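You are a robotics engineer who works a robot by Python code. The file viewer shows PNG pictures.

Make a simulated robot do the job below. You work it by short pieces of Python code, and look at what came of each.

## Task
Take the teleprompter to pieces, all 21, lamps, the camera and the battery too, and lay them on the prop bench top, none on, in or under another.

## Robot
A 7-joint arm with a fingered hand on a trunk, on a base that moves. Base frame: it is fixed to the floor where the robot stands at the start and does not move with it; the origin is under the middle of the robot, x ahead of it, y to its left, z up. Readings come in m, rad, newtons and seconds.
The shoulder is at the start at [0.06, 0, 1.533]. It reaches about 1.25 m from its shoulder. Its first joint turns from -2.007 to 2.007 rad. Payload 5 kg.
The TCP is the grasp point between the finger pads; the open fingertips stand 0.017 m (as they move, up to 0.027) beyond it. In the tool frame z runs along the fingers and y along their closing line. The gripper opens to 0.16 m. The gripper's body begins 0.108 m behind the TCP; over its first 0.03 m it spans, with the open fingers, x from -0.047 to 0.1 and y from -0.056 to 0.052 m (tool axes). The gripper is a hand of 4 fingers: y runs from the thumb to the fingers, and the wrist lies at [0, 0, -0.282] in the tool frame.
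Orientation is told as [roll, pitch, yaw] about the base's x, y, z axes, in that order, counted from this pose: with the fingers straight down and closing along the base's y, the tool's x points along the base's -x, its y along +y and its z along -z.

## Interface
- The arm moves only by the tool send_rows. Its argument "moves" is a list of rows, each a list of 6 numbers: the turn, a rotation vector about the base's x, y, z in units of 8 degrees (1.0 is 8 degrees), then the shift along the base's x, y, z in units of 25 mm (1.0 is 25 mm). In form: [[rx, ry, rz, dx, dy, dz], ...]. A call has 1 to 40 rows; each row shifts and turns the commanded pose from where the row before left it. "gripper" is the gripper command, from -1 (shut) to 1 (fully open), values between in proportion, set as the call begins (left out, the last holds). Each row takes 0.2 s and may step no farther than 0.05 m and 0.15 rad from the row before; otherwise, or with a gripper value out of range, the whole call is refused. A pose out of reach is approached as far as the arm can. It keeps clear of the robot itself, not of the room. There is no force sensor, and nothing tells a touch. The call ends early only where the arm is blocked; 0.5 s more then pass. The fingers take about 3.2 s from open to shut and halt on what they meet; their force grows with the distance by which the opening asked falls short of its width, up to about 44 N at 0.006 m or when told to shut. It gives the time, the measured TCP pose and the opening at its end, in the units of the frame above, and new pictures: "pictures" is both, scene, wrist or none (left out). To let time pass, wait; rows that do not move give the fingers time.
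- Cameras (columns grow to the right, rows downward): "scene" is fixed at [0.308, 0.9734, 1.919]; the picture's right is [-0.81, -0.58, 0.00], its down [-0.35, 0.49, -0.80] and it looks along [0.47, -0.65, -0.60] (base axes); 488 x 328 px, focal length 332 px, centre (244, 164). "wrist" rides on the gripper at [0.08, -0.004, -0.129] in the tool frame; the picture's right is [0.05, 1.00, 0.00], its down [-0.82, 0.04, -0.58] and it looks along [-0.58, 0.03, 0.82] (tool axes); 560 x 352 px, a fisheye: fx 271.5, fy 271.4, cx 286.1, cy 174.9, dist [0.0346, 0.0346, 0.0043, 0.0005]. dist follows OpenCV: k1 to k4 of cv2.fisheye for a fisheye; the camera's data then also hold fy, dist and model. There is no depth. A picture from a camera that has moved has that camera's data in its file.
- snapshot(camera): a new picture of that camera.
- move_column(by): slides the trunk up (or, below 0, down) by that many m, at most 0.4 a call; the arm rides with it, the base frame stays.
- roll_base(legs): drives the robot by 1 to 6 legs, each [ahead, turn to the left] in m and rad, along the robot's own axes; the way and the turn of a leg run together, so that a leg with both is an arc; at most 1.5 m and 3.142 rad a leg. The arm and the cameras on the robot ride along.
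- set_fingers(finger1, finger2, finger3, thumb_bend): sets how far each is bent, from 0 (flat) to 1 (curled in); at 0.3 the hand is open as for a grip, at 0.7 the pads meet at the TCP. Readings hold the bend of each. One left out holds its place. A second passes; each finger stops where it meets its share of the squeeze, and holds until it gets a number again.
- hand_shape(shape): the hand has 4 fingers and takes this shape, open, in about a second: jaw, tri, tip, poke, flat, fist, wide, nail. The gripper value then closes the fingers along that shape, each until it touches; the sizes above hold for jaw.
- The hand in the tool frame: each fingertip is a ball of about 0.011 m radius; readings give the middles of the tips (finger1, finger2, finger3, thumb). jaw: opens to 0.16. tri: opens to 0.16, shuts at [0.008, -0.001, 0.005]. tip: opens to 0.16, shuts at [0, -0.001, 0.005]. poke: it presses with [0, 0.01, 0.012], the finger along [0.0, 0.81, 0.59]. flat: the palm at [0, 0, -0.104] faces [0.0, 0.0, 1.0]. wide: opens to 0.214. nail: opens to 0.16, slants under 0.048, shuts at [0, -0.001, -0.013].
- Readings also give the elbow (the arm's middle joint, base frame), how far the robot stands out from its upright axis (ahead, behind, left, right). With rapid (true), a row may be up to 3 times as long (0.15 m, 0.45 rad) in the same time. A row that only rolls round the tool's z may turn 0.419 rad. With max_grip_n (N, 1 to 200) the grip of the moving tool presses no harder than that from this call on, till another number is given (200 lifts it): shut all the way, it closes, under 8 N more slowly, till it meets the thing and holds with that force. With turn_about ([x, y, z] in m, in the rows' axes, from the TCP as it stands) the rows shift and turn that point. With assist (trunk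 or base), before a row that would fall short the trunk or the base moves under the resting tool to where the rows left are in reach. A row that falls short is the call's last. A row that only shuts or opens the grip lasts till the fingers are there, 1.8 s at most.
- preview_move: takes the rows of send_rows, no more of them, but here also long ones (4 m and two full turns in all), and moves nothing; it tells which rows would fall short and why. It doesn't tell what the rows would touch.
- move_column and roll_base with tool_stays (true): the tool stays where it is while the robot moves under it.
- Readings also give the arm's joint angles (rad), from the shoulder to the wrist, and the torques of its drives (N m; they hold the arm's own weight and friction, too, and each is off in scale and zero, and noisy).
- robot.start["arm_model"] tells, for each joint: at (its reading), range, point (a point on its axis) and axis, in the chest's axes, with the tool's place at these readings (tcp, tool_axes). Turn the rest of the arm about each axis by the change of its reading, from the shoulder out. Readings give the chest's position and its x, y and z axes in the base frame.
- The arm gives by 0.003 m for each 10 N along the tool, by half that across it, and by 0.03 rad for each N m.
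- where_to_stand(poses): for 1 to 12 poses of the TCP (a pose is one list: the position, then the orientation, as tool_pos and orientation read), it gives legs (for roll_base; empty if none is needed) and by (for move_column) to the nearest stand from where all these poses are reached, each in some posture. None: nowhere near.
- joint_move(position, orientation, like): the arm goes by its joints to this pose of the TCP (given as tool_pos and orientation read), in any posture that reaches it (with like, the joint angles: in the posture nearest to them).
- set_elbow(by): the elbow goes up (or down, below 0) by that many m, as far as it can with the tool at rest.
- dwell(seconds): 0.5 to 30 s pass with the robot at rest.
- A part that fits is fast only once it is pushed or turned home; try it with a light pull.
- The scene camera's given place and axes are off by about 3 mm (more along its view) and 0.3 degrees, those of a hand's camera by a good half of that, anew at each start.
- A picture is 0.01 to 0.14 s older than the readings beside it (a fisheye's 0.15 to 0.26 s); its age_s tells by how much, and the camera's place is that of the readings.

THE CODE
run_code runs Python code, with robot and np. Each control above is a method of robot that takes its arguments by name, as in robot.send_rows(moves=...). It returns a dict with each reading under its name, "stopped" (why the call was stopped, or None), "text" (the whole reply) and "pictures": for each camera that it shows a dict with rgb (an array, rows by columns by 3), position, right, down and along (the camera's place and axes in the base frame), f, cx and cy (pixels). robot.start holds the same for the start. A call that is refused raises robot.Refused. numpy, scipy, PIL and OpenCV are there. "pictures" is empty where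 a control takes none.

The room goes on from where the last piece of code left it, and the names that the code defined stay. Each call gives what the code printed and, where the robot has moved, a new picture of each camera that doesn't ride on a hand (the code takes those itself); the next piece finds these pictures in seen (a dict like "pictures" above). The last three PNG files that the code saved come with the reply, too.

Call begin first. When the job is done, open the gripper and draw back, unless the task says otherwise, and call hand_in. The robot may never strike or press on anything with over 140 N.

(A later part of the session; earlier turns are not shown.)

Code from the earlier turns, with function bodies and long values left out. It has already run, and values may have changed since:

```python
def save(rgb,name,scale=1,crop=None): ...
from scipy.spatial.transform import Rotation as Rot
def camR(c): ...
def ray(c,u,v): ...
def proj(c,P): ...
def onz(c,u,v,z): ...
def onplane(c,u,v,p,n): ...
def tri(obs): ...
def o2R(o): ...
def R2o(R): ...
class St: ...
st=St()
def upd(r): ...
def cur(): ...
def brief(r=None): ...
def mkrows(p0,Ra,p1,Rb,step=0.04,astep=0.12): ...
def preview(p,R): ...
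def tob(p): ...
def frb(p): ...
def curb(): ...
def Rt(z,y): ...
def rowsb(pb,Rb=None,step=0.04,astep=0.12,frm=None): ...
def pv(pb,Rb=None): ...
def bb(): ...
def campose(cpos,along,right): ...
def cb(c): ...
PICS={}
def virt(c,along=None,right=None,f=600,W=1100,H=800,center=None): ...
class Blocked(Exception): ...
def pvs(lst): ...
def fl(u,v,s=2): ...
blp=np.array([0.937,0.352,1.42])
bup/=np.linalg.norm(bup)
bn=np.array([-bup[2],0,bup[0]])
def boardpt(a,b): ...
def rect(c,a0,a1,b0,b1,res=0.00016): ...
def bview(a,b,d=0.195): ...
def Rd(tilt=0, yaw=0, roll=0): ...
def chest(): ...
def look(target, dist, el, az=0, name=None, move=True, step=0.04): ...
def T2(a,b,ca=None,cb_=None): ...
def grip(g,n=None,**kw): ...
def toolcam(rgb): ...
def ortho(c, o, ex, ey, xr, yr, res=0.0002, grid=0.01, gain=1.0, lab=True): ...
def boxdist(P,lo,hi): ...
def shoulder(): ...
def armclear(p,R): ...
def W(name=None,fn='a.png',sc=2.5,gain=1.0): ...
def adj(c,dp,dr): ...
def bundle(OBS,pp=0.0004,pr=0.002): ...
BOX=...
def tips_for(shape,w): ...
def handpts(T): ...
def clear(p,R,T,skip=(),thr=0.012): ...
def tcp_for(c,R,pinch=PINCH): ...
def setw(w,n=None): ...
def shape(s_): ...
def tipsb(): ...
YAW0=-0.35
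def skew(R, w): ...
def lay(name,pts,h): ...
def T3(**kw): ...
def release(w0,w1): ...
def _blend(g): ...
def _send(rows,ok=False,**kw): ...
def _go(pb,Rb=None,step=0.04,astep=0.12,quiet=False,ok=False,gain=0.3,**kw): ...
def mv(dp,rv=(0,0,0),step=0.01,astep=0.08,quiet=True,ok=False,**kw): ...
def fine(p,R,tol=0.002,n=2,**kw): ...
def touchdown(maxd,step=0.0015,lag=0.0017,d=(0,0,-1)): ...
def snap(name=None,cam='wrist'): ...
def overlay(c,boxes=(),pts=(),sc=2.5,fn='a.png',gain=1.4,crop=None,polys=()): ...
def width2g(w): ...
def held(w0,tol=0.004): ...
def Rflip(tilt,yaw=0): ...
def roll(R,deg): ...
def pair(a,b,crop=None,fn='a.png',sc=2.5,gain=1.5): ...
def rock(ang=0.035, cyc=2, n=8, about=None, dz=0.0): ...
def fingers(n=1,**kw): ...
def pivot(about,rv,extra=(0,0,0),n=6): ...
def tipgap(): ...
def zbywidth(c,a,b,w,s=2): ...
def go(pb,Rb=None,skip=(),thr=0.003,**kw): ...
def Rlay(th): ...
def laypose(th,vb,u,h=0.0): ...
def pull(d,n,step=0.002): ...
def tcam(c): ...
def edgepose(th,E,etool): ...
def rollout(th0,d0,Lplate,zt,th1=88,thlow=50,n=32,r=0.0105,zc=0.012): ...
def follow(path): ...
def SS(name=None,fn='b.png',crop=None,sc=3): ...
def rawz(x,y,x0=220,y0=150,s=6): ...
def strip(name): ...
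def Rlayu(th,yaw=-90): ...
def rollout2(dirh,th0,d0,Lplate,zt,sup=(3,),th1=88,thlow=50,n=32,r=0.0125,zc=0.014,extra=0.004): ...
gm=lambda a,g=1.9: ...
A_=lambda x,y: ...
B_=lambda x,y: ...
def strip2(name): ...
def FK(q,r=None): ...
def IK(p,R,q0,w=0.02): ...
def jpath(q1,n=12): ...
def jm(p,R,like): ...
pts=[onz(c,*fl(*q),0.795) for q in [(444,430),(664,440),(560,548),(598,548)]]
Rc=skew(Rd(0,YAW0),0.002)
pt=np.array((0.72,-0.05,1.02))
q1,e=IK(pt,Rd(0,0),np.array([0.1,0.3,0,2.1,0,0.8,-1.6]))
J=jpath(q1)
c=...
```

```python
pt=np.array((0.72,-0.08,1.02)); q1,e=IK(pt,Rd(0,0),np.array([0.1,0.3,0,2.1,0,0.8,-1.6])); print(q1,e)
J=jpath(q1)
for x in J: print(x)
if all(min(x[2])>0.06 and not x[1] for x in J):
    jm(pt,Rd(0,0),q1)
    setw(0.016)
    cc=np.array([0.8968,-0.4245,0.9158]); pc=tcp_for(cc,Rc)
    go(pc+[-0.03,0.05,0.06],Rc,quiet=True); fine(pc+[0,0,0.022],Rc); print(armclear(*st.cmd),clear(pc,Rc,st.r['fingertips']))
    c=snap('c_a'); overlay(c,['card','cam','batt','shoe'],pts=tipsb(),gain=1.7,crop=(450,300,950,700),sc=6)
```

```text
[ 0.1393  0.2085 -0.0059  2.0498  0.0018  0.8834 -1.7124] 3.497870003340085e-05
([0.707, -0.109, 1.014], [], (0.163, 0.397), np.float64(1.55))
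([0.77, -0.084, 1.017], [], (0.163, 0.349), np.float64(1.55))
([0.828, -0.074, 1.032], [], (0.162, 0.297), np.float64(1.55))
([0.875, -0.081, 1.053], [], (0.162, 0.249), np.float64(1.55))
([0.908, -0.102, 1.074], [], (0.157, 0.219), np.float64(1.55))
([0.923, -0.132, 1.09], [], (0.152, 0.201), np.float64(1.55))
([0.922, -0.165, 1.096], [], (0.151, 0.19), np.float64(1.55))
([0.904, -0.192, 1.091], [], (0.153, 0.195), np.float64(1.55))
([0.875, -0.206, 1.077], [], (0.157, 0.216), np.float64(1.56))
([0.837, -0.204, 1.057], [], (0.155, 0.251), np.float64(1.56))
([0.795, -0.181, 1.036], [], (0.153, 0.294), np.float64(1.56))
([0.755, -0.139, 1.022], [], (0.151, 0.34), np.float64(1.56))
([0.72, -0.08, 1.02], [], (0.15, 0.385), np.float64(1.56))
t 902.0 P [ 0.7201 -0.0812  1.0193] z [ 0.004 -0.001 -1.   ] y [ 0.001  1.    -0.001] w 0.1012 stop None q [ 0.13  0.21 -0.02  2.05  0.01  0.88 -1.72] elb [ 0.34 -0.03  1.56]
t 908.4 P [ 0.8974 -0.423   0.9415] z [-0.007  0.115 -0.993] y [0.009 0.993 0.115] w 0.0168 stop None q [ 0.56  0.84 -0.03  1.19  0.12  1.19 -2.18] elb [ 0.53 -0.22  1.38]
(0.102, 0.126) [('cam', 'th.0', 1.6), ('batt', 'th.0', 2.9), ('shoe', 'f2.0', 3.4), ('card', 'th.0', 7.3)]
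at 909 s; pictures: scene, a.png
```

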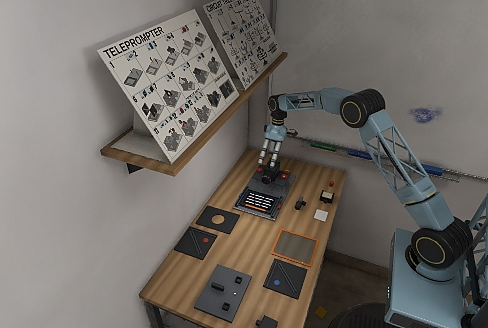

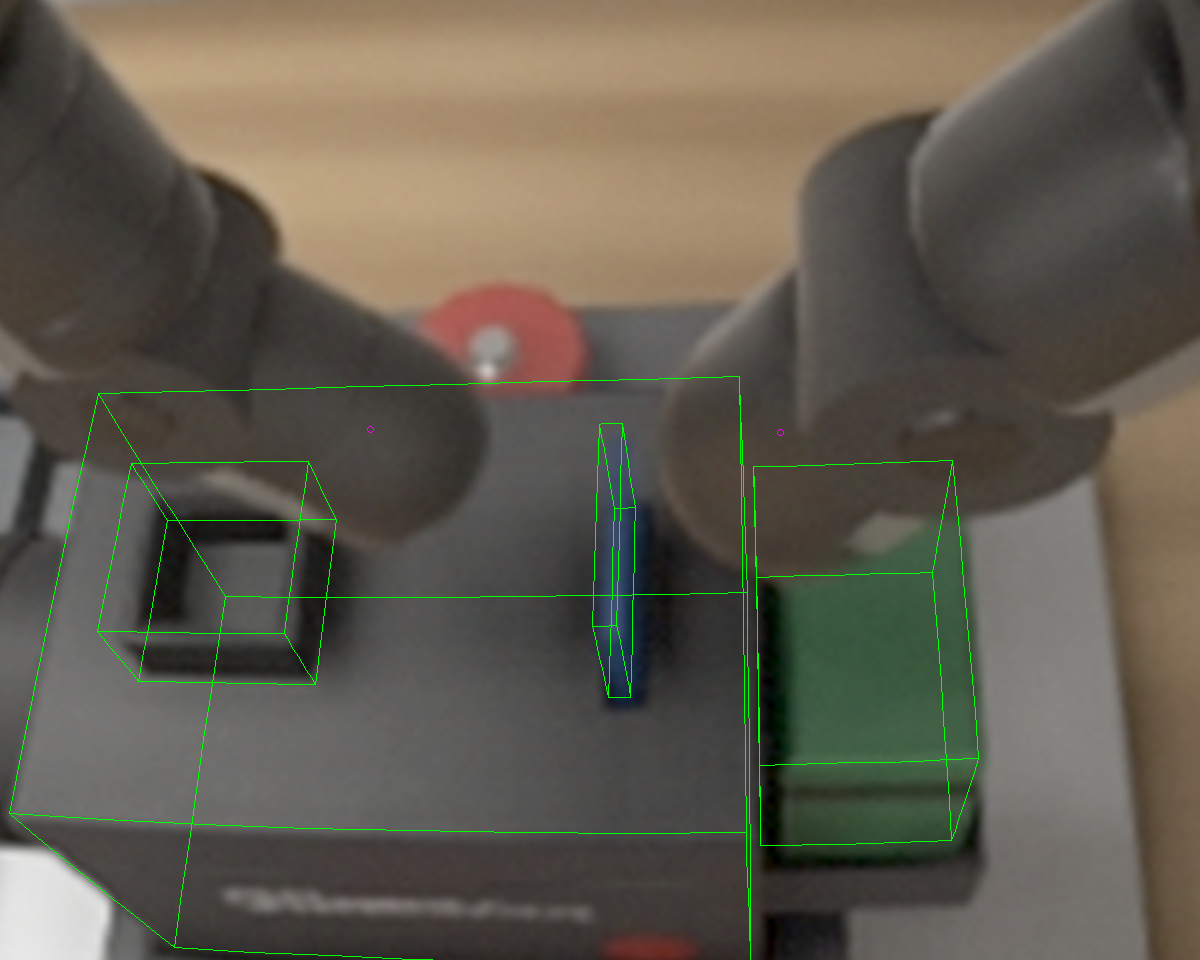

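```python
setw(0.012)
cc=np.array([0.8962,-0.425,0.9165]); pc=tcp_for(cc,Rc)
fine(pc+[0,0,0.003],Rc,step=0.006)
touchdown(0.006,step=0.001,lag=0.0012); print(tipsb().round(4))
```

```text
t 911.7 P [ 0.8959 -0.424   0.9254] z [-0.003  0.105 -0.994] y [-0.001  0.994  0.105] w 0.0133 stop None q [ 0.56  0.84 -0.03  1.21  0.12  1.15 -2.19] elb [ 0.54 -0.22  1.38]
touchdown 0.006 [-0.1, 0.9, 0.3, 0.1, 0.7, 1.8] P [ 0.8971 -0.4247  0.9206]
[[ 0.8668 -0.305   0.9444]
 [ 0.8967 -0.4065  0.9155]
 [ 0.9268 -0.3024  0.9474]
 [ 0.8975 -0.4417  0.9152]]
at 914 s; pictures: scene
```

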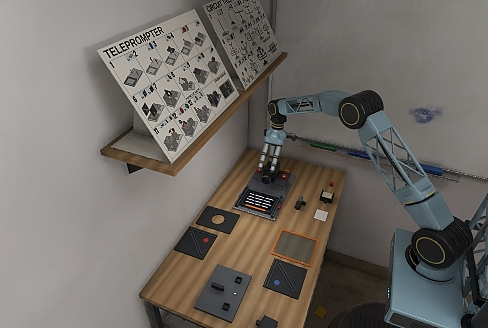

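```python
mv((0,0,0.001))
setw(0,12); w0=st.r['gripper_width']; print(w0,tipgap(),tipsb().round(4))
c0=snap('c_b')
pull((0,0,1),4,0.002)
c1=snap('c_c'); print(tipgap())
def crop2(names,box,fn='a.png',sc=6,g=1.7):
    x0,y0,x1,y1=box
    save(np.hstack([gm(np.rot90(PICS[n]['rgb'],2)[y0:y1,x0:x1],g) for n in names]),fn,sc)
crop2(['c_b','c_c'],(230,150,340,290))
```

```text
0.002 0.0221 [[ 0.8668 -0.3212  0.9297]
 [ 0.8961 -0.416   0.9165]
 [ 0.9264 -0.323   0.9283]
 [ 0.8967 -0.4381  0.9154]]
lag mm [1.0, 3.2, 5.0, 0.4] w 0.0014
0.0208
at 920 s; pictures: scene, a.png
```

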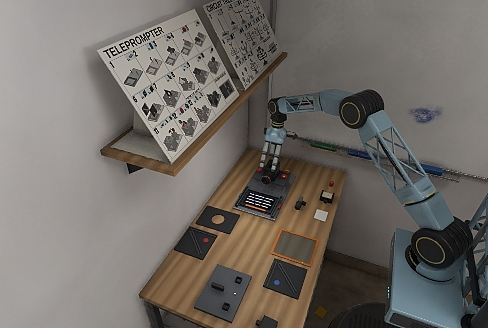

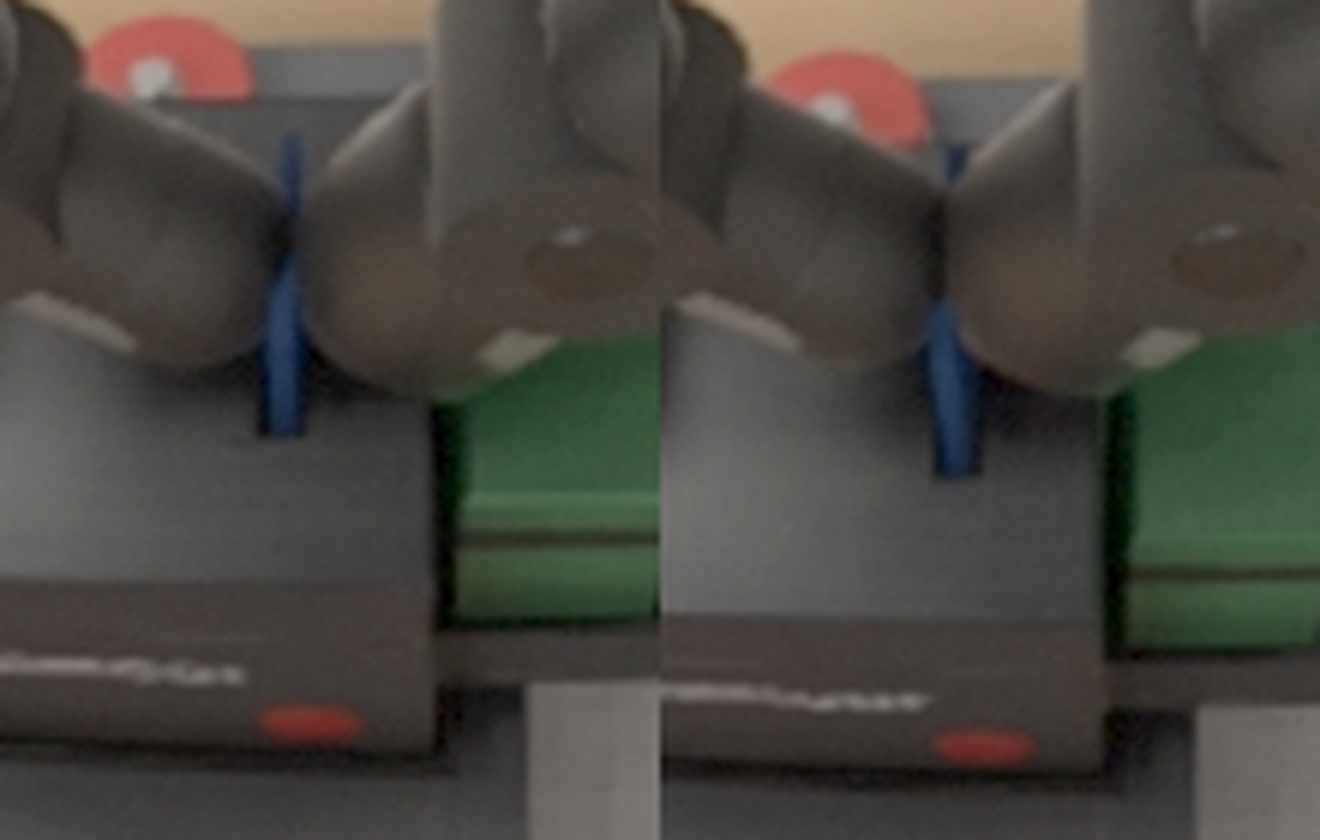

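```python
print(st.r['fingertips'],st.r['bend'])
setw(0.014); print(st.r['fingertips'])
cc=np.array([0.8965,-0.4235,0.9170]); pc=tcp_for(cc,Rc)
fine(pc,Rc,step=0.003); setw(0.007); print(tipsb().round(4),st.r['fingertips'])
c=snap('c_d'); crop2(['c_b','c_d'],(250,150,310,240),sc=11)
save(ortho(c,(0,0,0.917),(0,1,0),(1,0,0),(-0.39,-0.46),(0.925,0.865),res=0.00008,gain=1.9,grid=0.005),'b.png',1)
```

```text
[[0.0301, 0.1031, 0.0023], [0.0004, 0.0073, 0.0046], [-0.0296, 0.1015, 0.0022], [0.0002, -0.0135, 0.0028]] [0.18, 0.71, 0.21, 0.69]
[[0.0296, 0.1255, -0.0151], [0.0007, 0.0175, 0.0057], [-0.0298, 0.1238, -0.0137], [0.0, -0.0205, 0.0041]]
Traceback (most recent call last):
  File "code161", line 4, in <module>
    fine(pc,Rc,step=0.003); setw(0.007); print(tipsb().round(4),st.r['fingertips'])
    ~~~~^^^^^^^^^^^^^^^^^^
  File "code57", line 29, in fine
    go(p,R,quiet=True,**kw)
    ~~^^^^^^^^^^^^^^^^^^^^^
  File "code103", line 9, in go
    if cl: raise Blocked('hand clearance %s at %.2f'%(cl,t))
           ^^^^^^^^^^^^^^^^^^^^^^^^^^^^^^^^^^^^^^^^^^^^^^^^^
Blocked: hand clearance [('cam', 'th.0', 2.5)] at 1.00
at 922 s; pictures: scene
```

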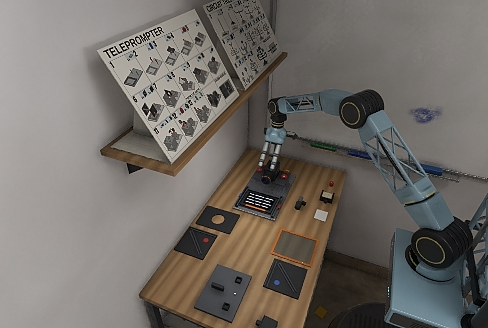

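```python
fine(pc,Rc,step=0.003,thr=-0.001,tol=0.003); setw(0.007); print(tipsb().round(4),st.r['fingertips'])
c=snap('c_d'); crop2(['c_b','c_d'],(250,150,310,240),sc=11)
save(ortho(c,(0,0,0.917),(0,1,0),(1,0,0),(-0.39,-0.46),(0.925,0.865),res=0.00008,gain=1.9,grid=0.005),'b.png',1)
```

```text
t 922.5 P [ 0.8961 -0.4226  0.9226] z [-0.     0.107 -0.994] y [0.005 0.994 0.107] w 0.0151 stop None q [ 0.56  0.84 -0.02  1.22  0.12  1.14 -2.19] elb [ 0.54 -0.22  1.38]
[[ 0.8672 -0.3001  0.9506]
 [ 0.8957 -0.4082  0.9172]
 [ 0.9269 -0.301   0.9494]
 [ 0.896  -0.4389  0.9155]] [[0.0297, 0.1247, -0.0151], [0.0008, 0.0137, 0.0065], [-0.03, 0.1239, -0.0141], [0.0004, -0.017, 0.0049]]
at 925 s; pictures: scene, a.png, b.png
```

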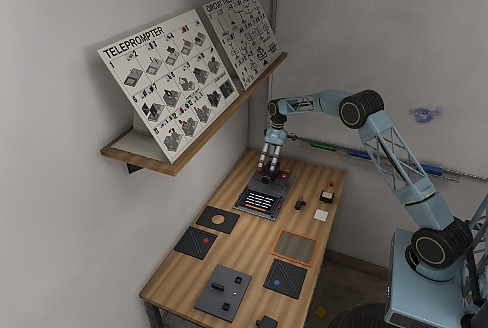

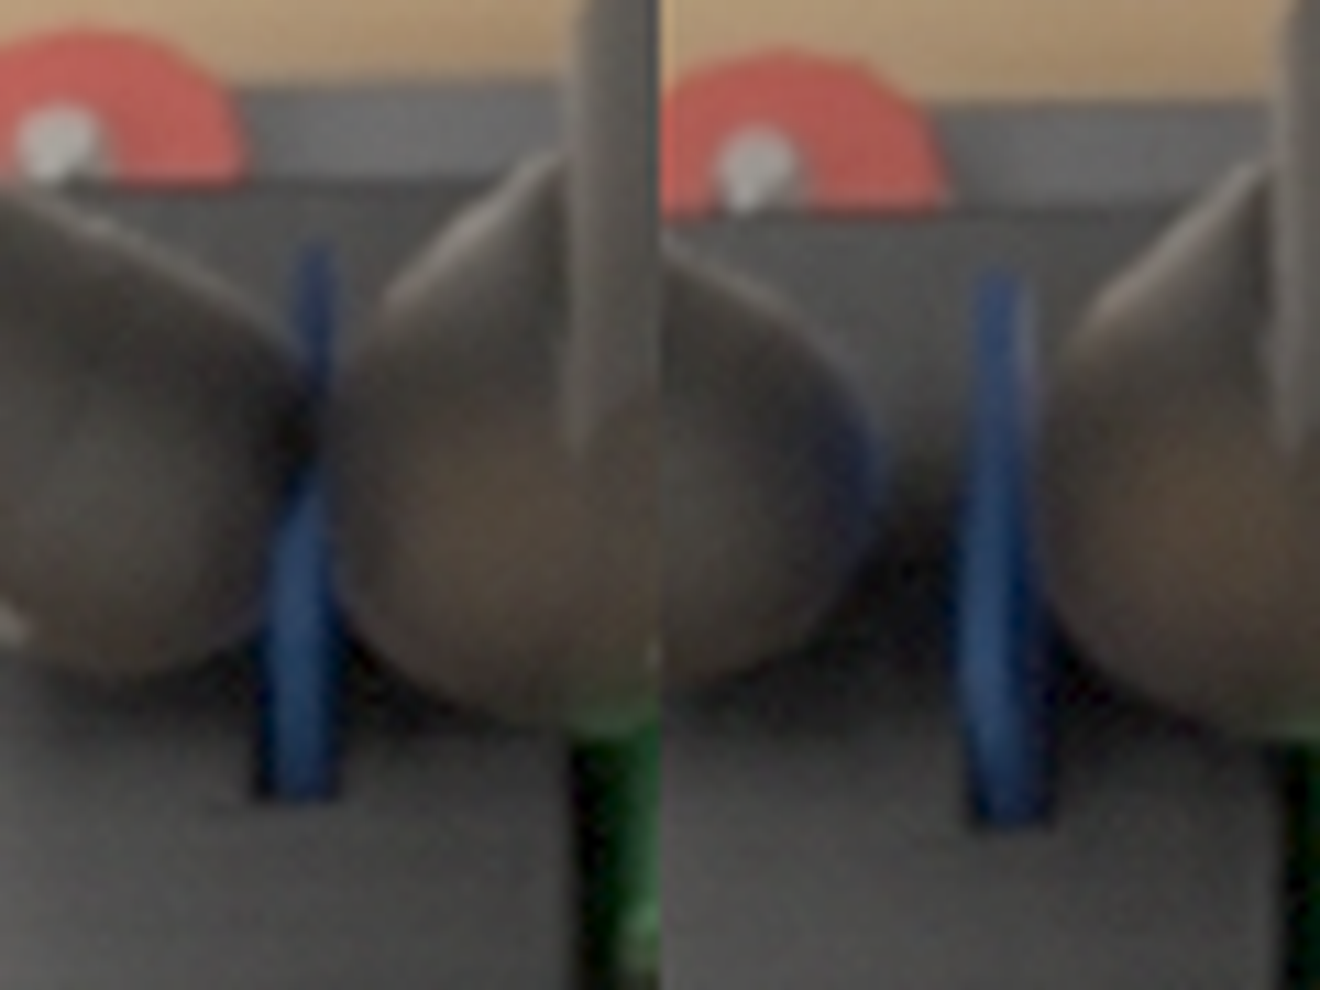

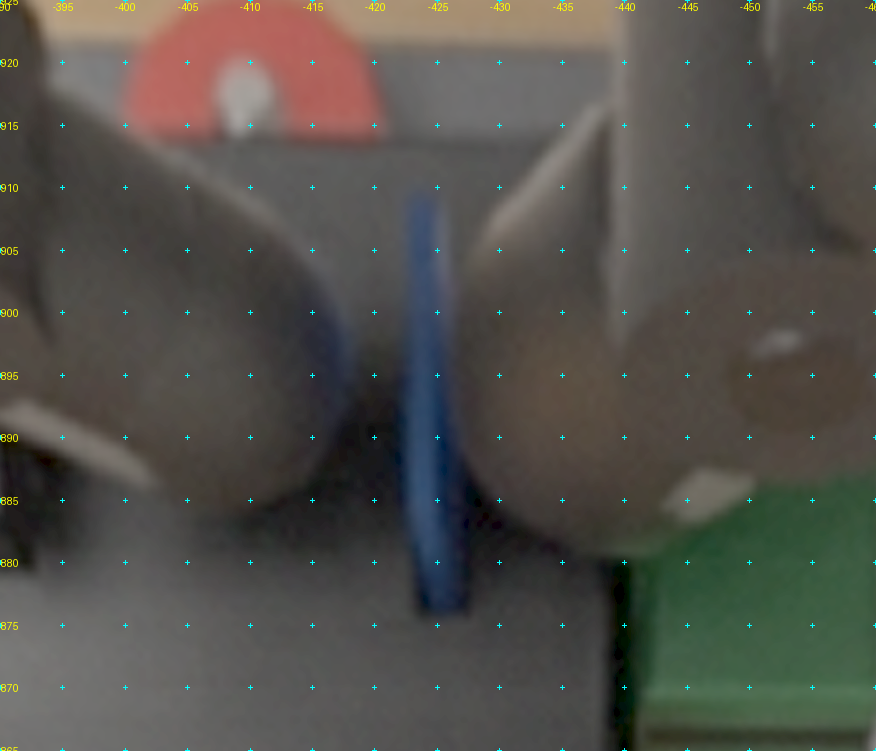

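```python
def rd(n=3):
    P=[];T=[]
    for i in range(n):
        r=upd(robot.send_rows(moves=[[0]*6])); P.append(curb()[0]); T.append(r['joint torques'])
    return np.mean(P,0),np.mean(T,0)
def Jac(q):
    p0,R0,_=FK(q); J=np.zeros((6,7))
    for i in range(7):
        d=np.zeros(7); d[i]=1e-4; p1,R1,_=FK(q+d); J[:3,i]=(p1-p0)/1e-4; J[3:,i]=Rot.from_matrix(R1@R0.T).as_rotvec()/1e-4
    return J
def force(dT): 
    J=Jac(np.array(st.r['joint angles']))[:3]; return np.linalg.lstsq(J.T,dT,rcond=None)[0].round(1)
mv((0,-0.0012,-0.0007)); P0,T0=rd(); print(P0.round(4),st.cmd[0].round(4),T0.round(2))
setw(0,12); P1,T1=rd(); print(P1.round(4),force(T1-T0),tipgap(),st.r['fingertips'][1],st.r['fingertips'][3]); snap('c_e')
for i in range(5):
    mv((0,0,0.001)); P,T=rd(1); lag=st.cmd[0][2]-P[2]; print(P.round(4),round(lag*1000,1),force(T-T0),round(tipgap(),4))
    if lag>0.0028: break
snap('c_f'); crop2(['c_e','c_f'],(250,150,310,240),sc=11)
```

```text
[ 0.8968 -0.4238  0.9226] [ 0.8964 -0.4241  0.9215] [ -9.23 -52.73   0.91 -17.05   0.22   0.14   0.34]
[ 0.8962 -0.4256  0.9216] [-1.2  3.6 -0.4] 0.0224 [-0.0003, 0.0084, 0.0045] [-0.0003, -0.014, 0.0045]
[ 0.8962 -0.4256  0.9216] 0.9 [-0.2  1.2  1.4] 0.0224
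[ 0.8961 -0.4254  0.9218] 1.7 [-0.4  2.5  4.2] 0.0224
[ 0.8961 -0.4254  0.9219] 2.6 [-1.   1.5  5.8] 0.0224
[ 0.8961 -0.4254  0.9219] 3.6 [-1.6  2.5  7.1] 0.022
at 933 s; pictures: scene, a.png
```

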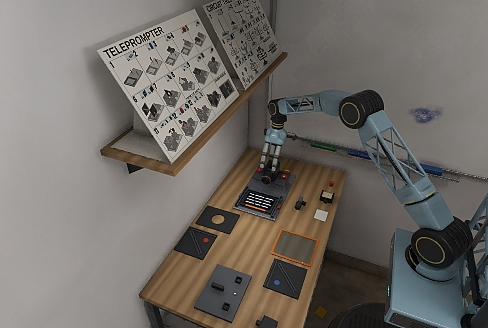

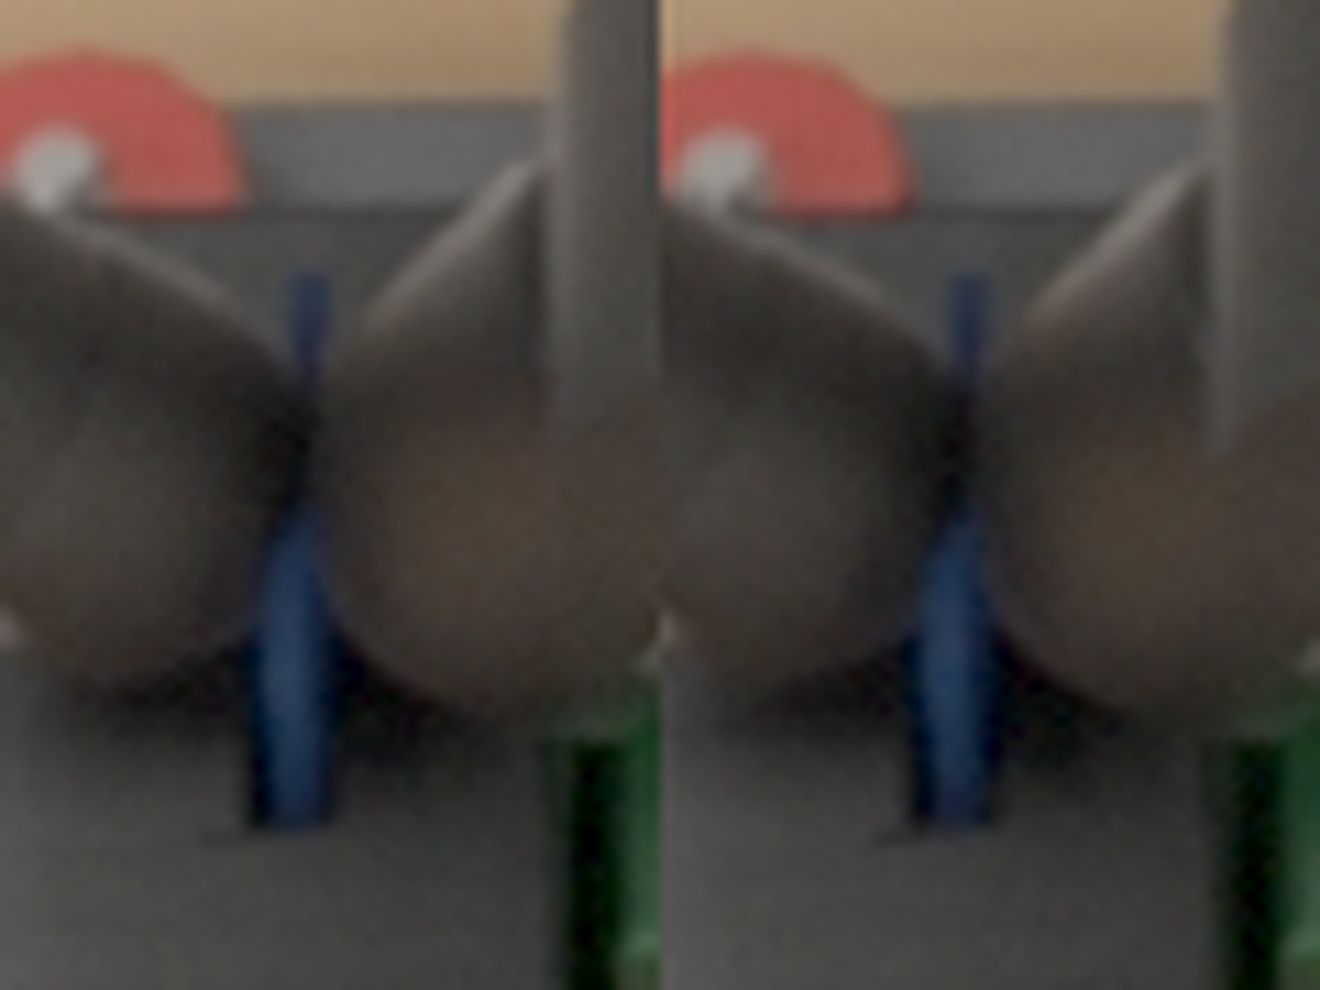

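```python
mv((0,0,-0.003)); P,T=rd(1); print(P,force(T-T0))
print(list(PICS.keys()))
```

```text
[ 0.8961 -0.4254  0.9217] [-1.   1.9  1.4]
['b0', 'u0', 'u1', 'u2', 'b1', 'bb0', 'bb1', 'bb2', 'bb3', 'f0', 'f1', 'f2', 's1', 's2', 's3', 's4', 's5', 'y0', 'y1', 'y2', 'y3', 'y4', 'y5', 'y6', 'y7', 'y8', 'y9', 'y10', 'y11', 'y12', 'y13', 'l0', 'l1', 'l2', 'l3', 'l4', 'w0', 'w1', 'w2', 'l5', 'l6', 'l7', 'm0', 'm1', 'm2', 'r0', 'r1', 'r2', 'r3', 'r4', 'r5', 'r6', 'l8', 'l9', 'l10', 'l11', 't0', 't1', 't2', 't3', 't4', 't5', 't6', 't7', 't8', 't9', 't10', 'n0', 'n1', 'n2', 'n3', 'n4', 'n50', 'n51', 'n52', 'n6', 'n7', 'n8', 'n9', 'n10', 'n11', 'n12', 'n13', 'n14', 'n15', 'h0', 'h1', 'h2', 'k0', 'k1', 'k2', 'k3', 'k4', 'k5', 'k6', 'k7', 'k8', 'k9', 'k10', 'k11', 'k12', 'g0', 'g1', 'g2', 'g3', 'g4', 'g5', 'g6', 'g_a', 's_a', 'g_b', 's_b', 'g_c', 's_c', 'g_d0', 'g_d1', 'g_d2', 'g_d3', 'g_d4', 'g_e0', 'g_e1', 'g_e2', 'g_e3', 'g_e', 'g_f', 'g_g', 'g_h', 'g_i', 'w_a', 'w_b', 'w_c', 's_d', 'w_d', 'w_e0', 'w_e1', 'w_e2', 'w_e3', 'w_e4', 'w_f', 'w_g', 'w_h', 't_a', 't_b', 'f_a', 'f_b', 'f_c', 'f_d', 'f_e0', 'f_e1', 'f_e2', 'f_e3', 'f_f', 'f_g', 'f_h', 'm_a', 'm_b', 'm_c', 'm_d', 'm_e', 'm_f', 'm_g', 'm_h', 'c_a', 'c_b', 'c_c', 'c_d', 'c_e', 'c_f']
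at 933 s; pictures: scene
```

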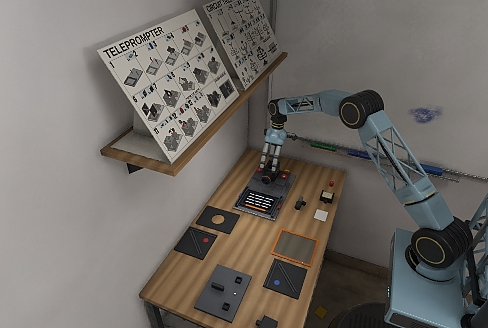

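```python
for i,k in enumerate(['bb0','bb1','bb2','bb3']):
    c=PICS[k]; o=c['position']; d=np.array(c['along']); P=o+d*((blp-o)@bn)/(d@bn); print(k,-(P-blp)[1],(P-blp)@bup)
ims=[rect(PICS[k],0,0.62,0,0.42,res=0.0008) for k in ['bb0','bb1','bb2','bb3']]
save(np.vstack([np.hstack(ims[:2]),np.hstack(ims[2:])]),'a.png',1)
```

```text
bb0 0.12503974153155048 0.14940350014071413
bb1 0.3003834310376384 0.14982088611360636
bb2 0.30365006187821764 0.04797088007682692
bb3 0.12150504441334198 0.04858420982066455
at 933 s; pictures: a.png
```

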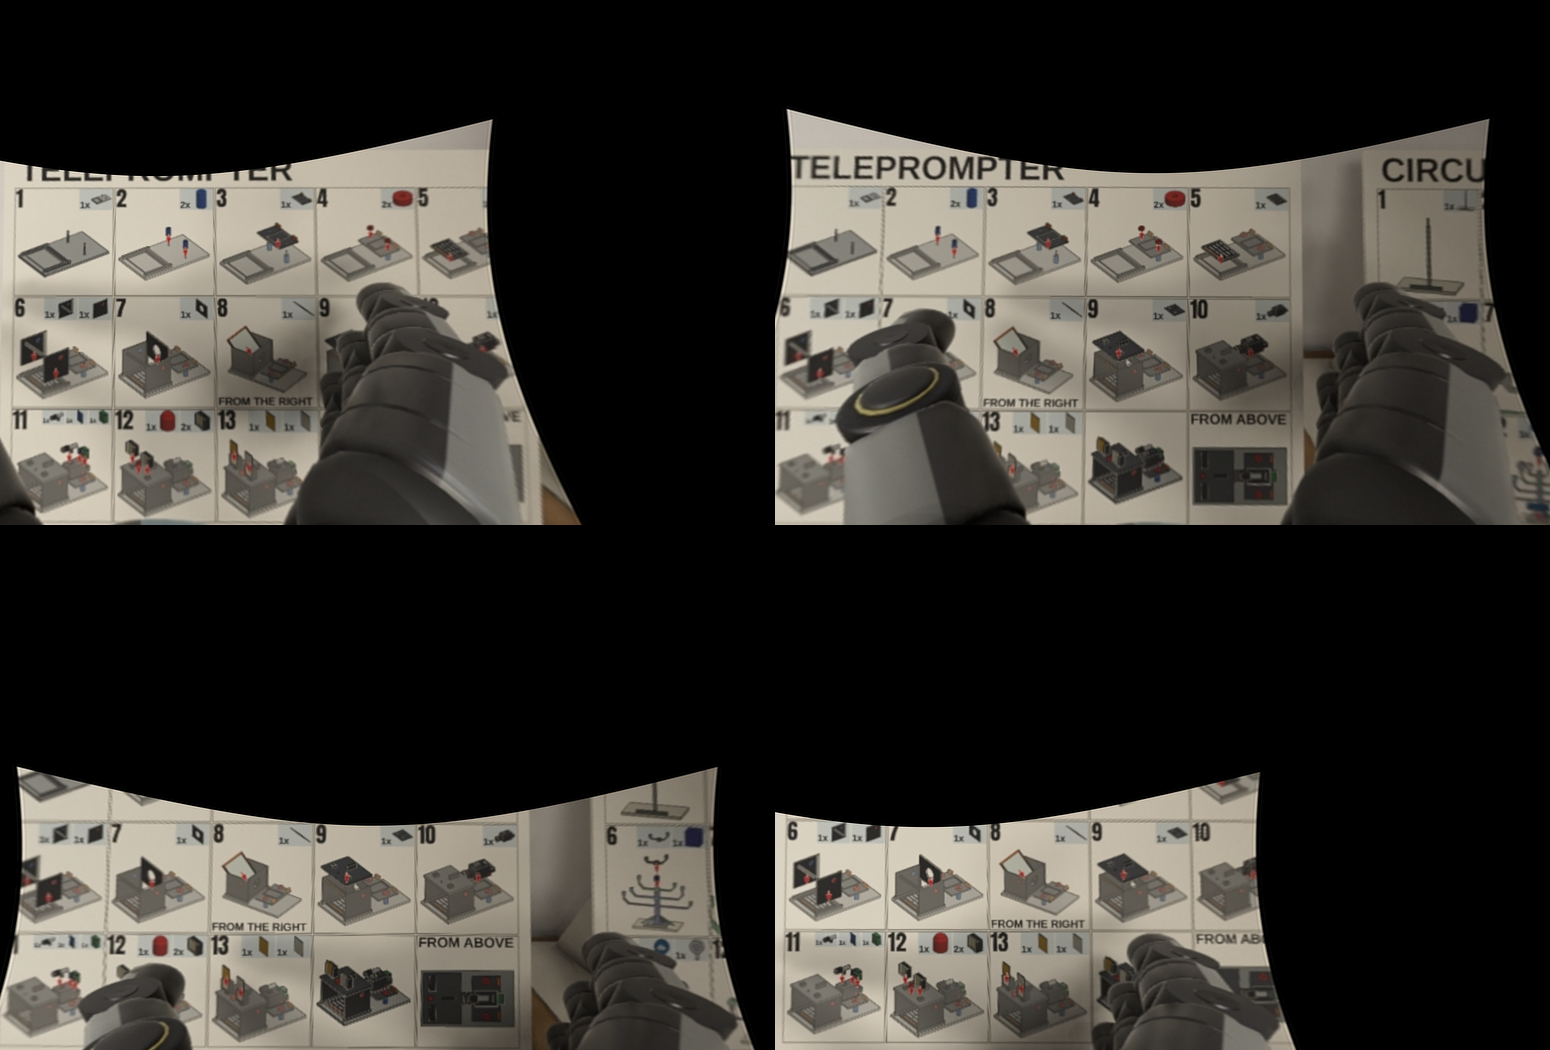

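```python
a=rect(PICS['bb3'],0.005,0.092,0.0,0.098,res=0.00012); b=rect(PICS['bb1'],0.245,0.332,0.18,0.278,res=0.00012)
h=min(len(a),len(b)); save(gm(np.hstack([a[:h],b[:h]]),1.3),'a.png',1)
```

```text
at 933 s; pictures: a.png
```

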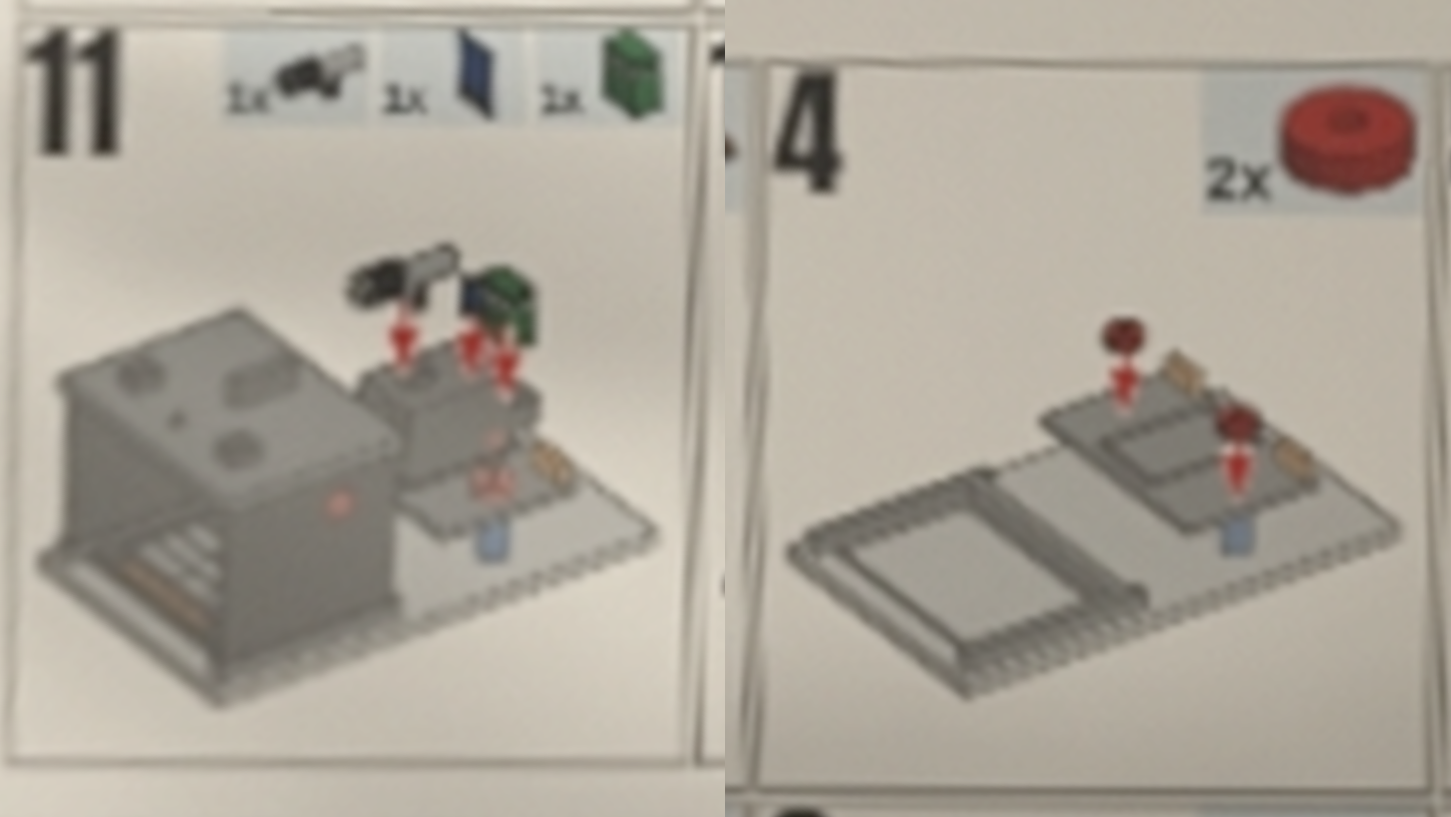

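```python
setw(0.010)
P0,T0=rd(2); print(P0.round(4),st.cmd[0].round(4),force(T0-T1))
Rc2=Rd(0,YAW0,3.0); cc=np.array([0.8962,-0.4252,0.9160]); pc=tcp_for(cc,Rc2)
go(pc,Rc2,step=0.002,thr=-0.003,gain=0); P,T=rd(1); print(P.round(4),force(T-T0),tipsb()[[1,3]].round(4))
for i in range(3):
    if force(T-T0)[2]<-2.0: break
    mv((0,0,-0.0008)); P,T=rd(1); print(P.round(4),force(T-T0),tipsb()[[1,3]].round(4))
setw(0,28); P,T=rd(2); print('shut',P.round(4),st.cmd[0].round(4),force(T-T0),tipgap(),tipsb()[[1,3]].round(4)); snap('c_g')
crop2(['c_e','c_g'],(250,150,310,240),sc=11)
```

```text
[ 0.8976 -0.4238  0.9234] [ 0.8964 -0.4241  0.9225] [ 2.3 -3.6 -0.2]
t 936.5 P [ 0.8967 -0.4241  0.9212] z [ 0.001  0.053 -0.999] y [0.006 0.999 0.053] w 0.0093 stop None q [ 0.53  0.83 -0.04  1.24  0.09  1.1  -2.17] elb [ 0.54 -0.21  1.39]
[ 0.897  -0.424   0.9211] [-1.  -1.2 -0.4] [[ 0.8974 -0.4087  0.9154]
 [ 0.8967 -0.4414  0.9157]]
[ 0.897  -0.4238  0.9207] [ 0.8 -2.1 -2. ] [[ 0.8974 -0.4085  0.915 ]
 [ 0.8967 -0.4412  0.9153]]
[ 0.8954 -0.4247  0.9212] [-2.7  1.3 -1.8] [[ 0.8953 -0.4097  0.9157]
 [ 0.8951 -0.4421  0.9158]]
[ 0.8954 -0.4249  0.921 ] [-1.8 -0.4 -2.7] [[ 0.8949 -0.4093  0.9162]
 [ 0.8955 -0.4421  0.9165]]
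shut [ 0.8974 -0.4273  0.9207] [ 0.8962 -0.4245  0.9186] [-1.2  1.9 -3.5] 0.0196 [[ 0.8974 -0.4194  0.9163]
 [ 0.8974 -0.439   0.9157]]
at 943 s; pictures: scene, a.png
```

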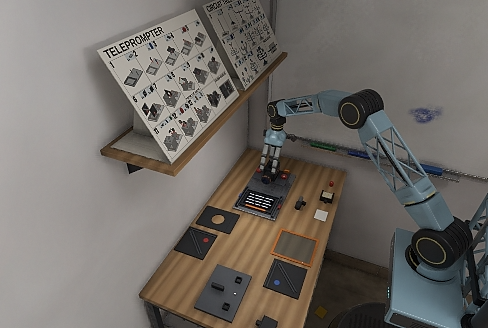

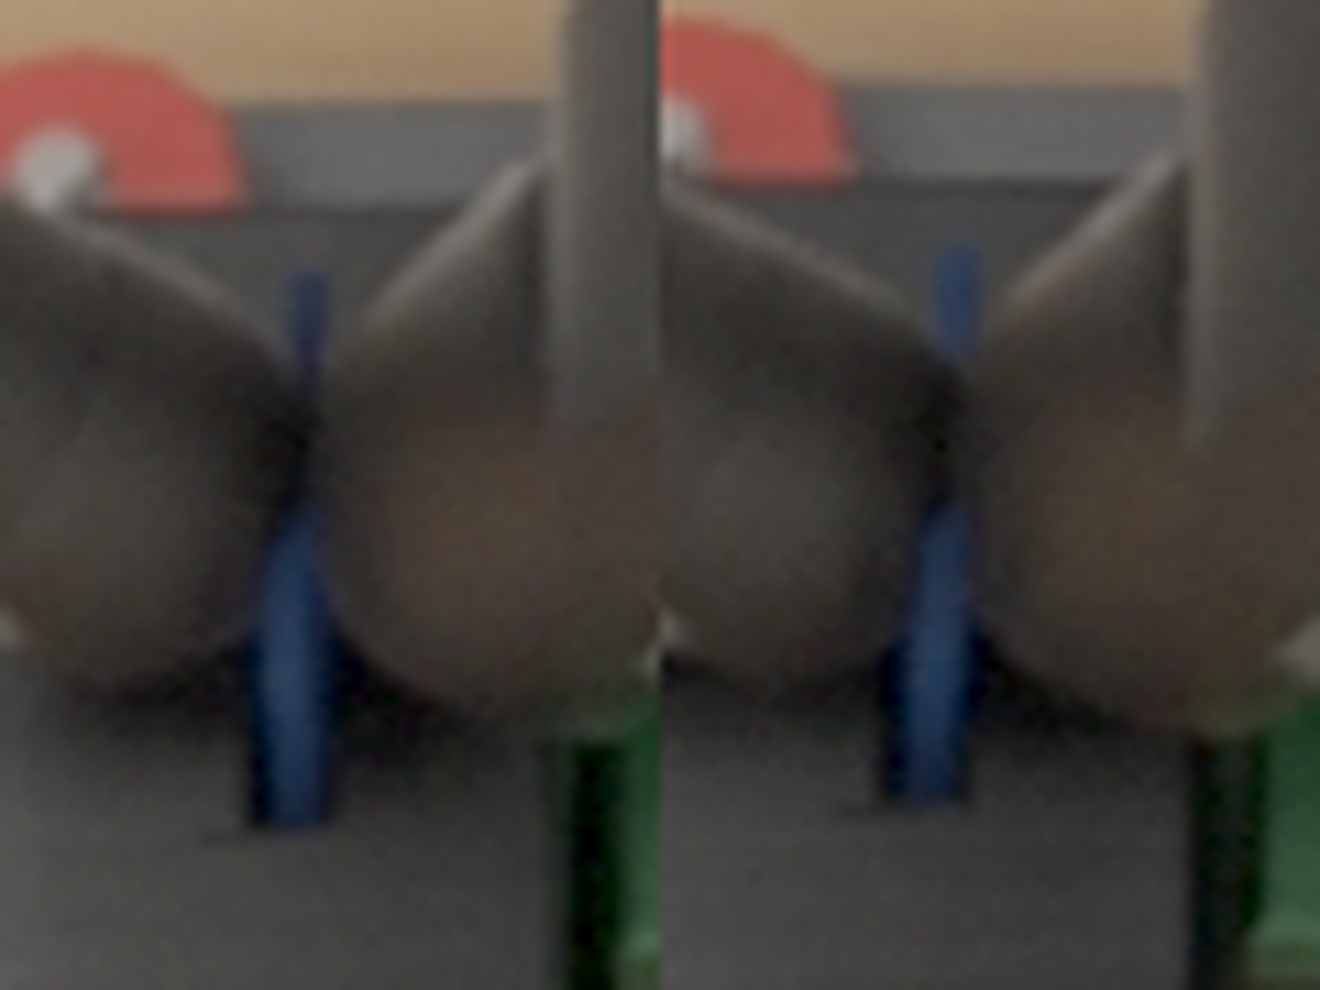

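```python
mv((0.0008,-0.002,0.002)); P,T=rd(1); print(P.round(4),st.cmd[0].round(4),force(T-T0),tipgap()); z0=P[2]; g0=tipgap()
for i in range(9):
    mv((0,0,0.001)); P,T=rd(1); lag=st.cmd[0][2]-P[2]; F=force(T-T0); print(P.round(4),round(lag*1000,1),F,round(tipgap(),4))
    if F[2]>14 or tipgap()<g0-0.001 or P[2]>z0+0.004: break
snap('c_h'); crop2(['c_g','c_h'],(230,150,340,290))
```

```text
[ 0.8976 -0.4277  0.9207] [ 0.897  -0.4265  0.9206] [ 2.8 -2.2  0.8] 0.0196
[ 0.8977 -0.4276  0.9208] 0.8 [ 2.9 -2.3  4.1] 0.0196
[ 0.8977 -0.4275  0.9209] 1.7 [ 0.8 -1.   6.1] 0.0196
[ 0.8976 -0.4273  0.921 ] 2.6 [ 2.8 -2.1  8.1] 0.0196
[ 0.8977 -0.4272  0.9212] 3.4 [1.6 0.2 9.7] 0.0196
[ 0.8977 -0.4274  0.9212] 4.4 [ 2.1 -2.  11.9] 0.0196
[ 0.8977 -0.4258  0.9201] 6.5 [ 1.3 -1.  15.7] 0.0196
at 948 s; pictures: scene, a.png
```

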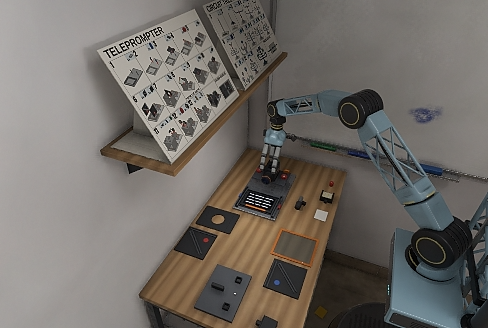

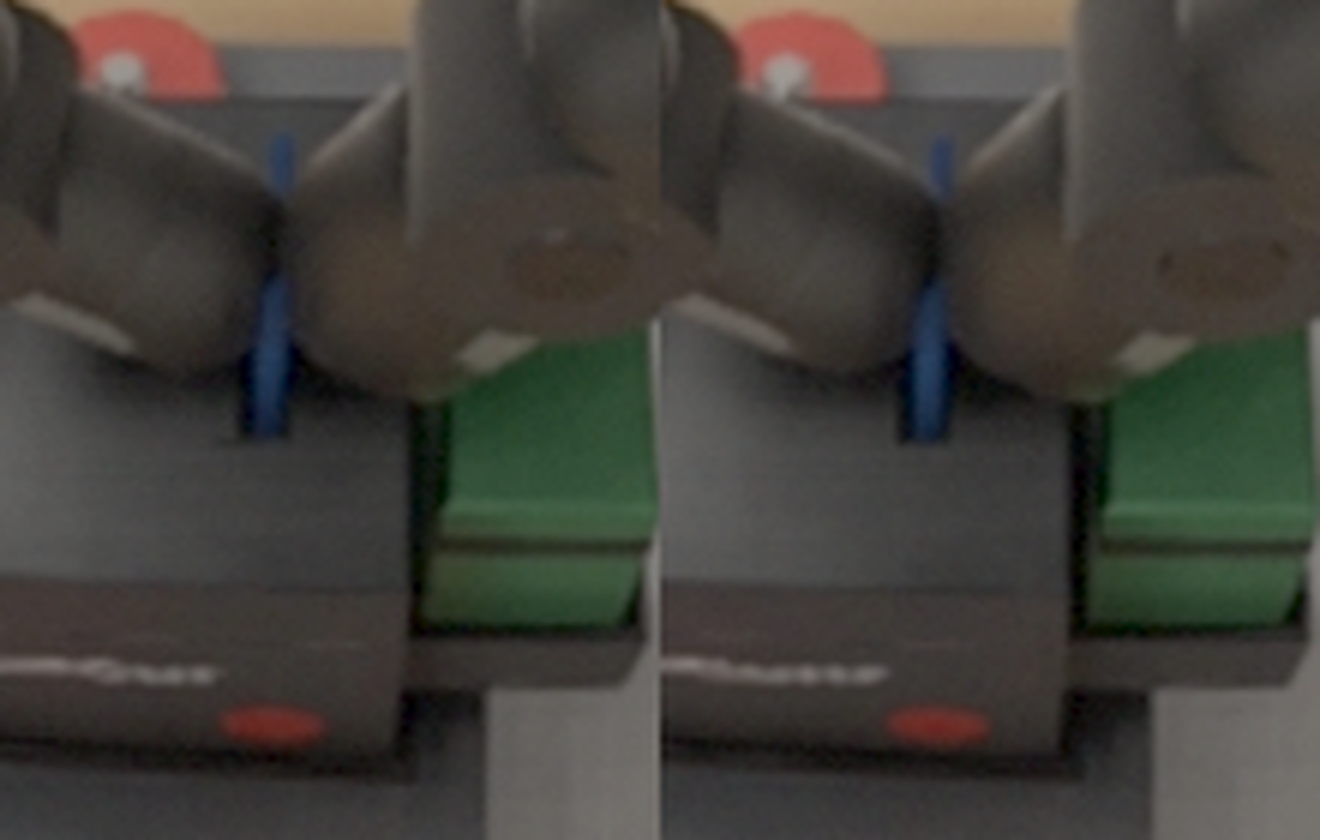

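```python
mv((0,0,-0.0055),step=0.002); P,T=rd(1); print(P.round(4),force(T-T0))
setw(0.016); mv((0,0,0.05),step=0.01)
setw(0.052)
Rb_=skew(Rd(0,-90+YAW0),0.038); cb0=np.array([0.8955,-0.4545,0.889]); pb_=tcp_for(cb0,Rb_)
print(clear(pb_,Rb_,st.r['fingertips'],thr=0.02),armclear(pb_,Rb_))
go(pb_+[0,0,0.06],Rb_,quiet=True); fine(pb_+[0,0,0.035],Rb_)
c=snap('b_a'); overlay(c,['card','cam','batt','pocket'],pts=tipsb(),gain=1.7,crop=(400,250,1000,700),sc=5)
```

```text
[ 0.8977 -0.4263  0.9197] [ 3.5 -0.9  2.2]
[('batt', 'th.0', 7.1), ('cam', 'f2.0', 7.3), ('pocket', 'th.0', 12.1)] (0.141, 0.114)
t 957.9 P [ 0.8958 -0.4545  0.9301] z [ 0.038  0.001 -0.999] y [ 0.999 -0.004  0.038] w 0.0524 stop None q [ 0.36  0.86 -0.4   1.24  0.36  1.08 -0.79] elb [ 0.57 -0.16  1.38]
at 958 s; pictures: scene, a.png
```

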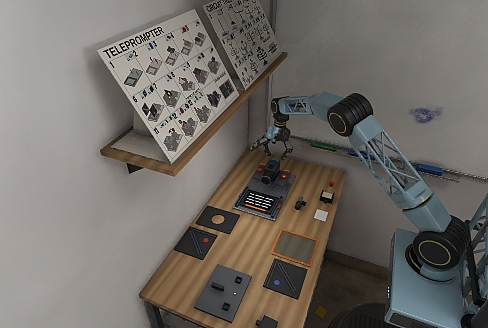

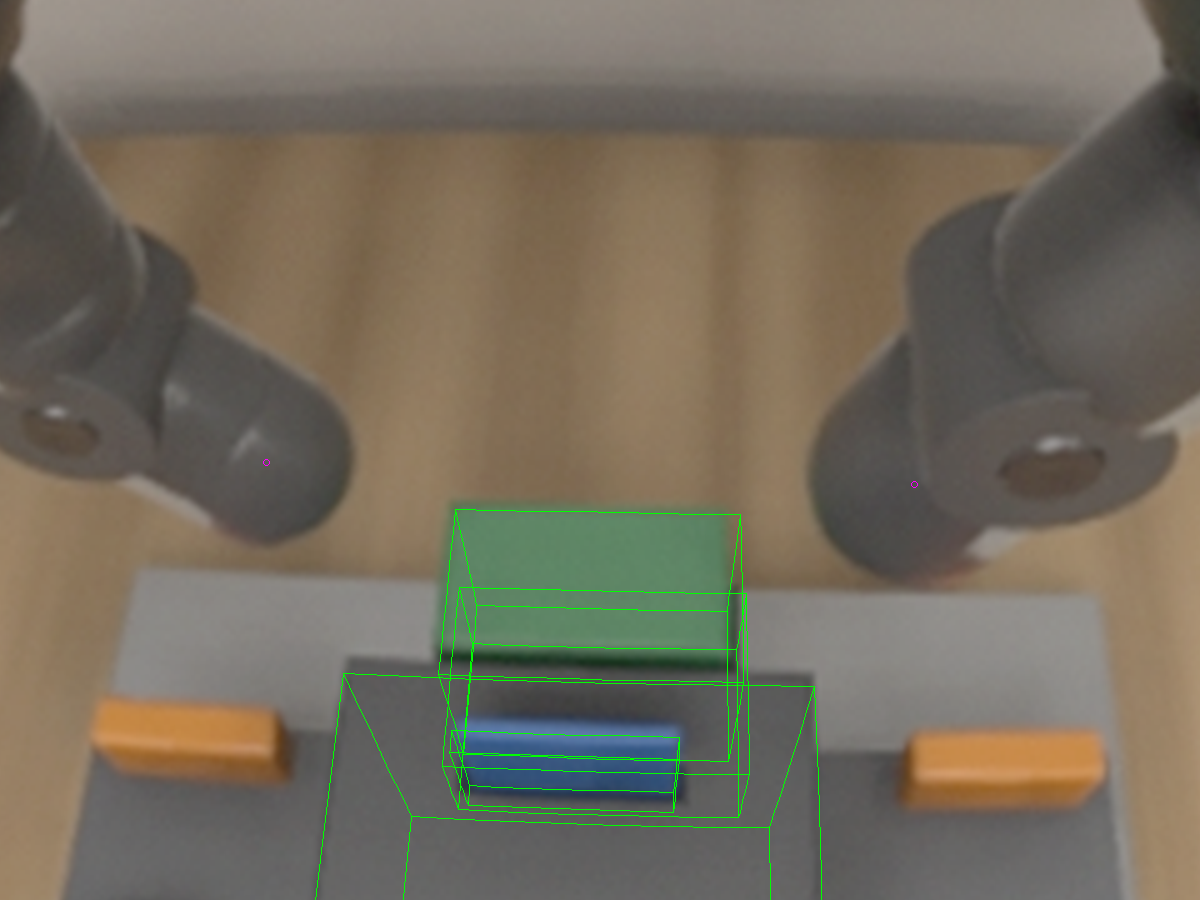

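```python
BOX['cam']=((0.8675,-0.440,0.843),(0.9255,-0.355,0.903))
cb0=np.array([0.8962,-0.4558,0.8895]); pb_=tcp_for(cb0,Rb_)
fine(pb_,Rb_,step=0.008); P0,T0=rd(2)
setw(0,22); P,T=rd(1); print('shut',st.r['gripper_width'],P.round(4),st.cmd[0].round(4),force(T-T0),tipgap()); snap('b_b')
def pulllog(n,T0,step=0.001,fmax=14,dz=0.004):
    z0=curb()[0][2]; g0=tipgap()
    for i in range(n):
        mv((0,0,step)); P,T=rd(1); lag=st.cmd[0][2]-P[2]; F=force(T-T0); print(P.round(4),round(lag*1000,1),F,round(tipgap(),4))
        if F[2]>fmax or tipgap()<g0-0.0015 or P[2]>z0+dz: break
pulllog(10,T0,dz=0.006)
snap('b_c'); crop2(['b_b','b_c'],(210,140,350,300),sc=5)
```

```text
t 959.7 P [ 0.8986 -0.4565  0.8951] z [ 0.038  0.001 -0.999] y [ 0.999 -0.004  0.038] w 0.0524 stop None q [ 0.37  0.89 -0.38  1.25  0.37  1.03 -0.79] elb [ 0.58 -0.17  1.37]
shut 0.0339 [ 0.8966 -0.4556  0.894 ] [ 0.8975 -0.456   0.8947] [2.  0.2 1.1] 0.0543
[ 0.8966 -0.4555  0.8942] 1.5 [0.4 1.2 5.4] 0.0543
[ 0.8976 -0.4561  0.8956] 1.1 [ 2.2 -1.3  6.1] 0.0543
[ 0.8978 -0.4562  0.8957] 2.0 [ 2.1 -0.6  8. ] 0.0543
[ 0.8973 -0.4561  0.8973] 1.4 [ 2.  -1.5  9.4] 0.0543
[ 0.8968 -0.456   0.897 ] 2.7 [ 2.5 -1.   7.6] 0.0543
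[ 0.898  -0.456   0.8976] 3.1 [ 2.7 -0.3  8.4] 0.0543
[ 0.8979 -0.455   0.9036] -1.9 [ 2.1 -1.1  0.7] 0.0543
at 970 s; pictures: scene, a.png
```

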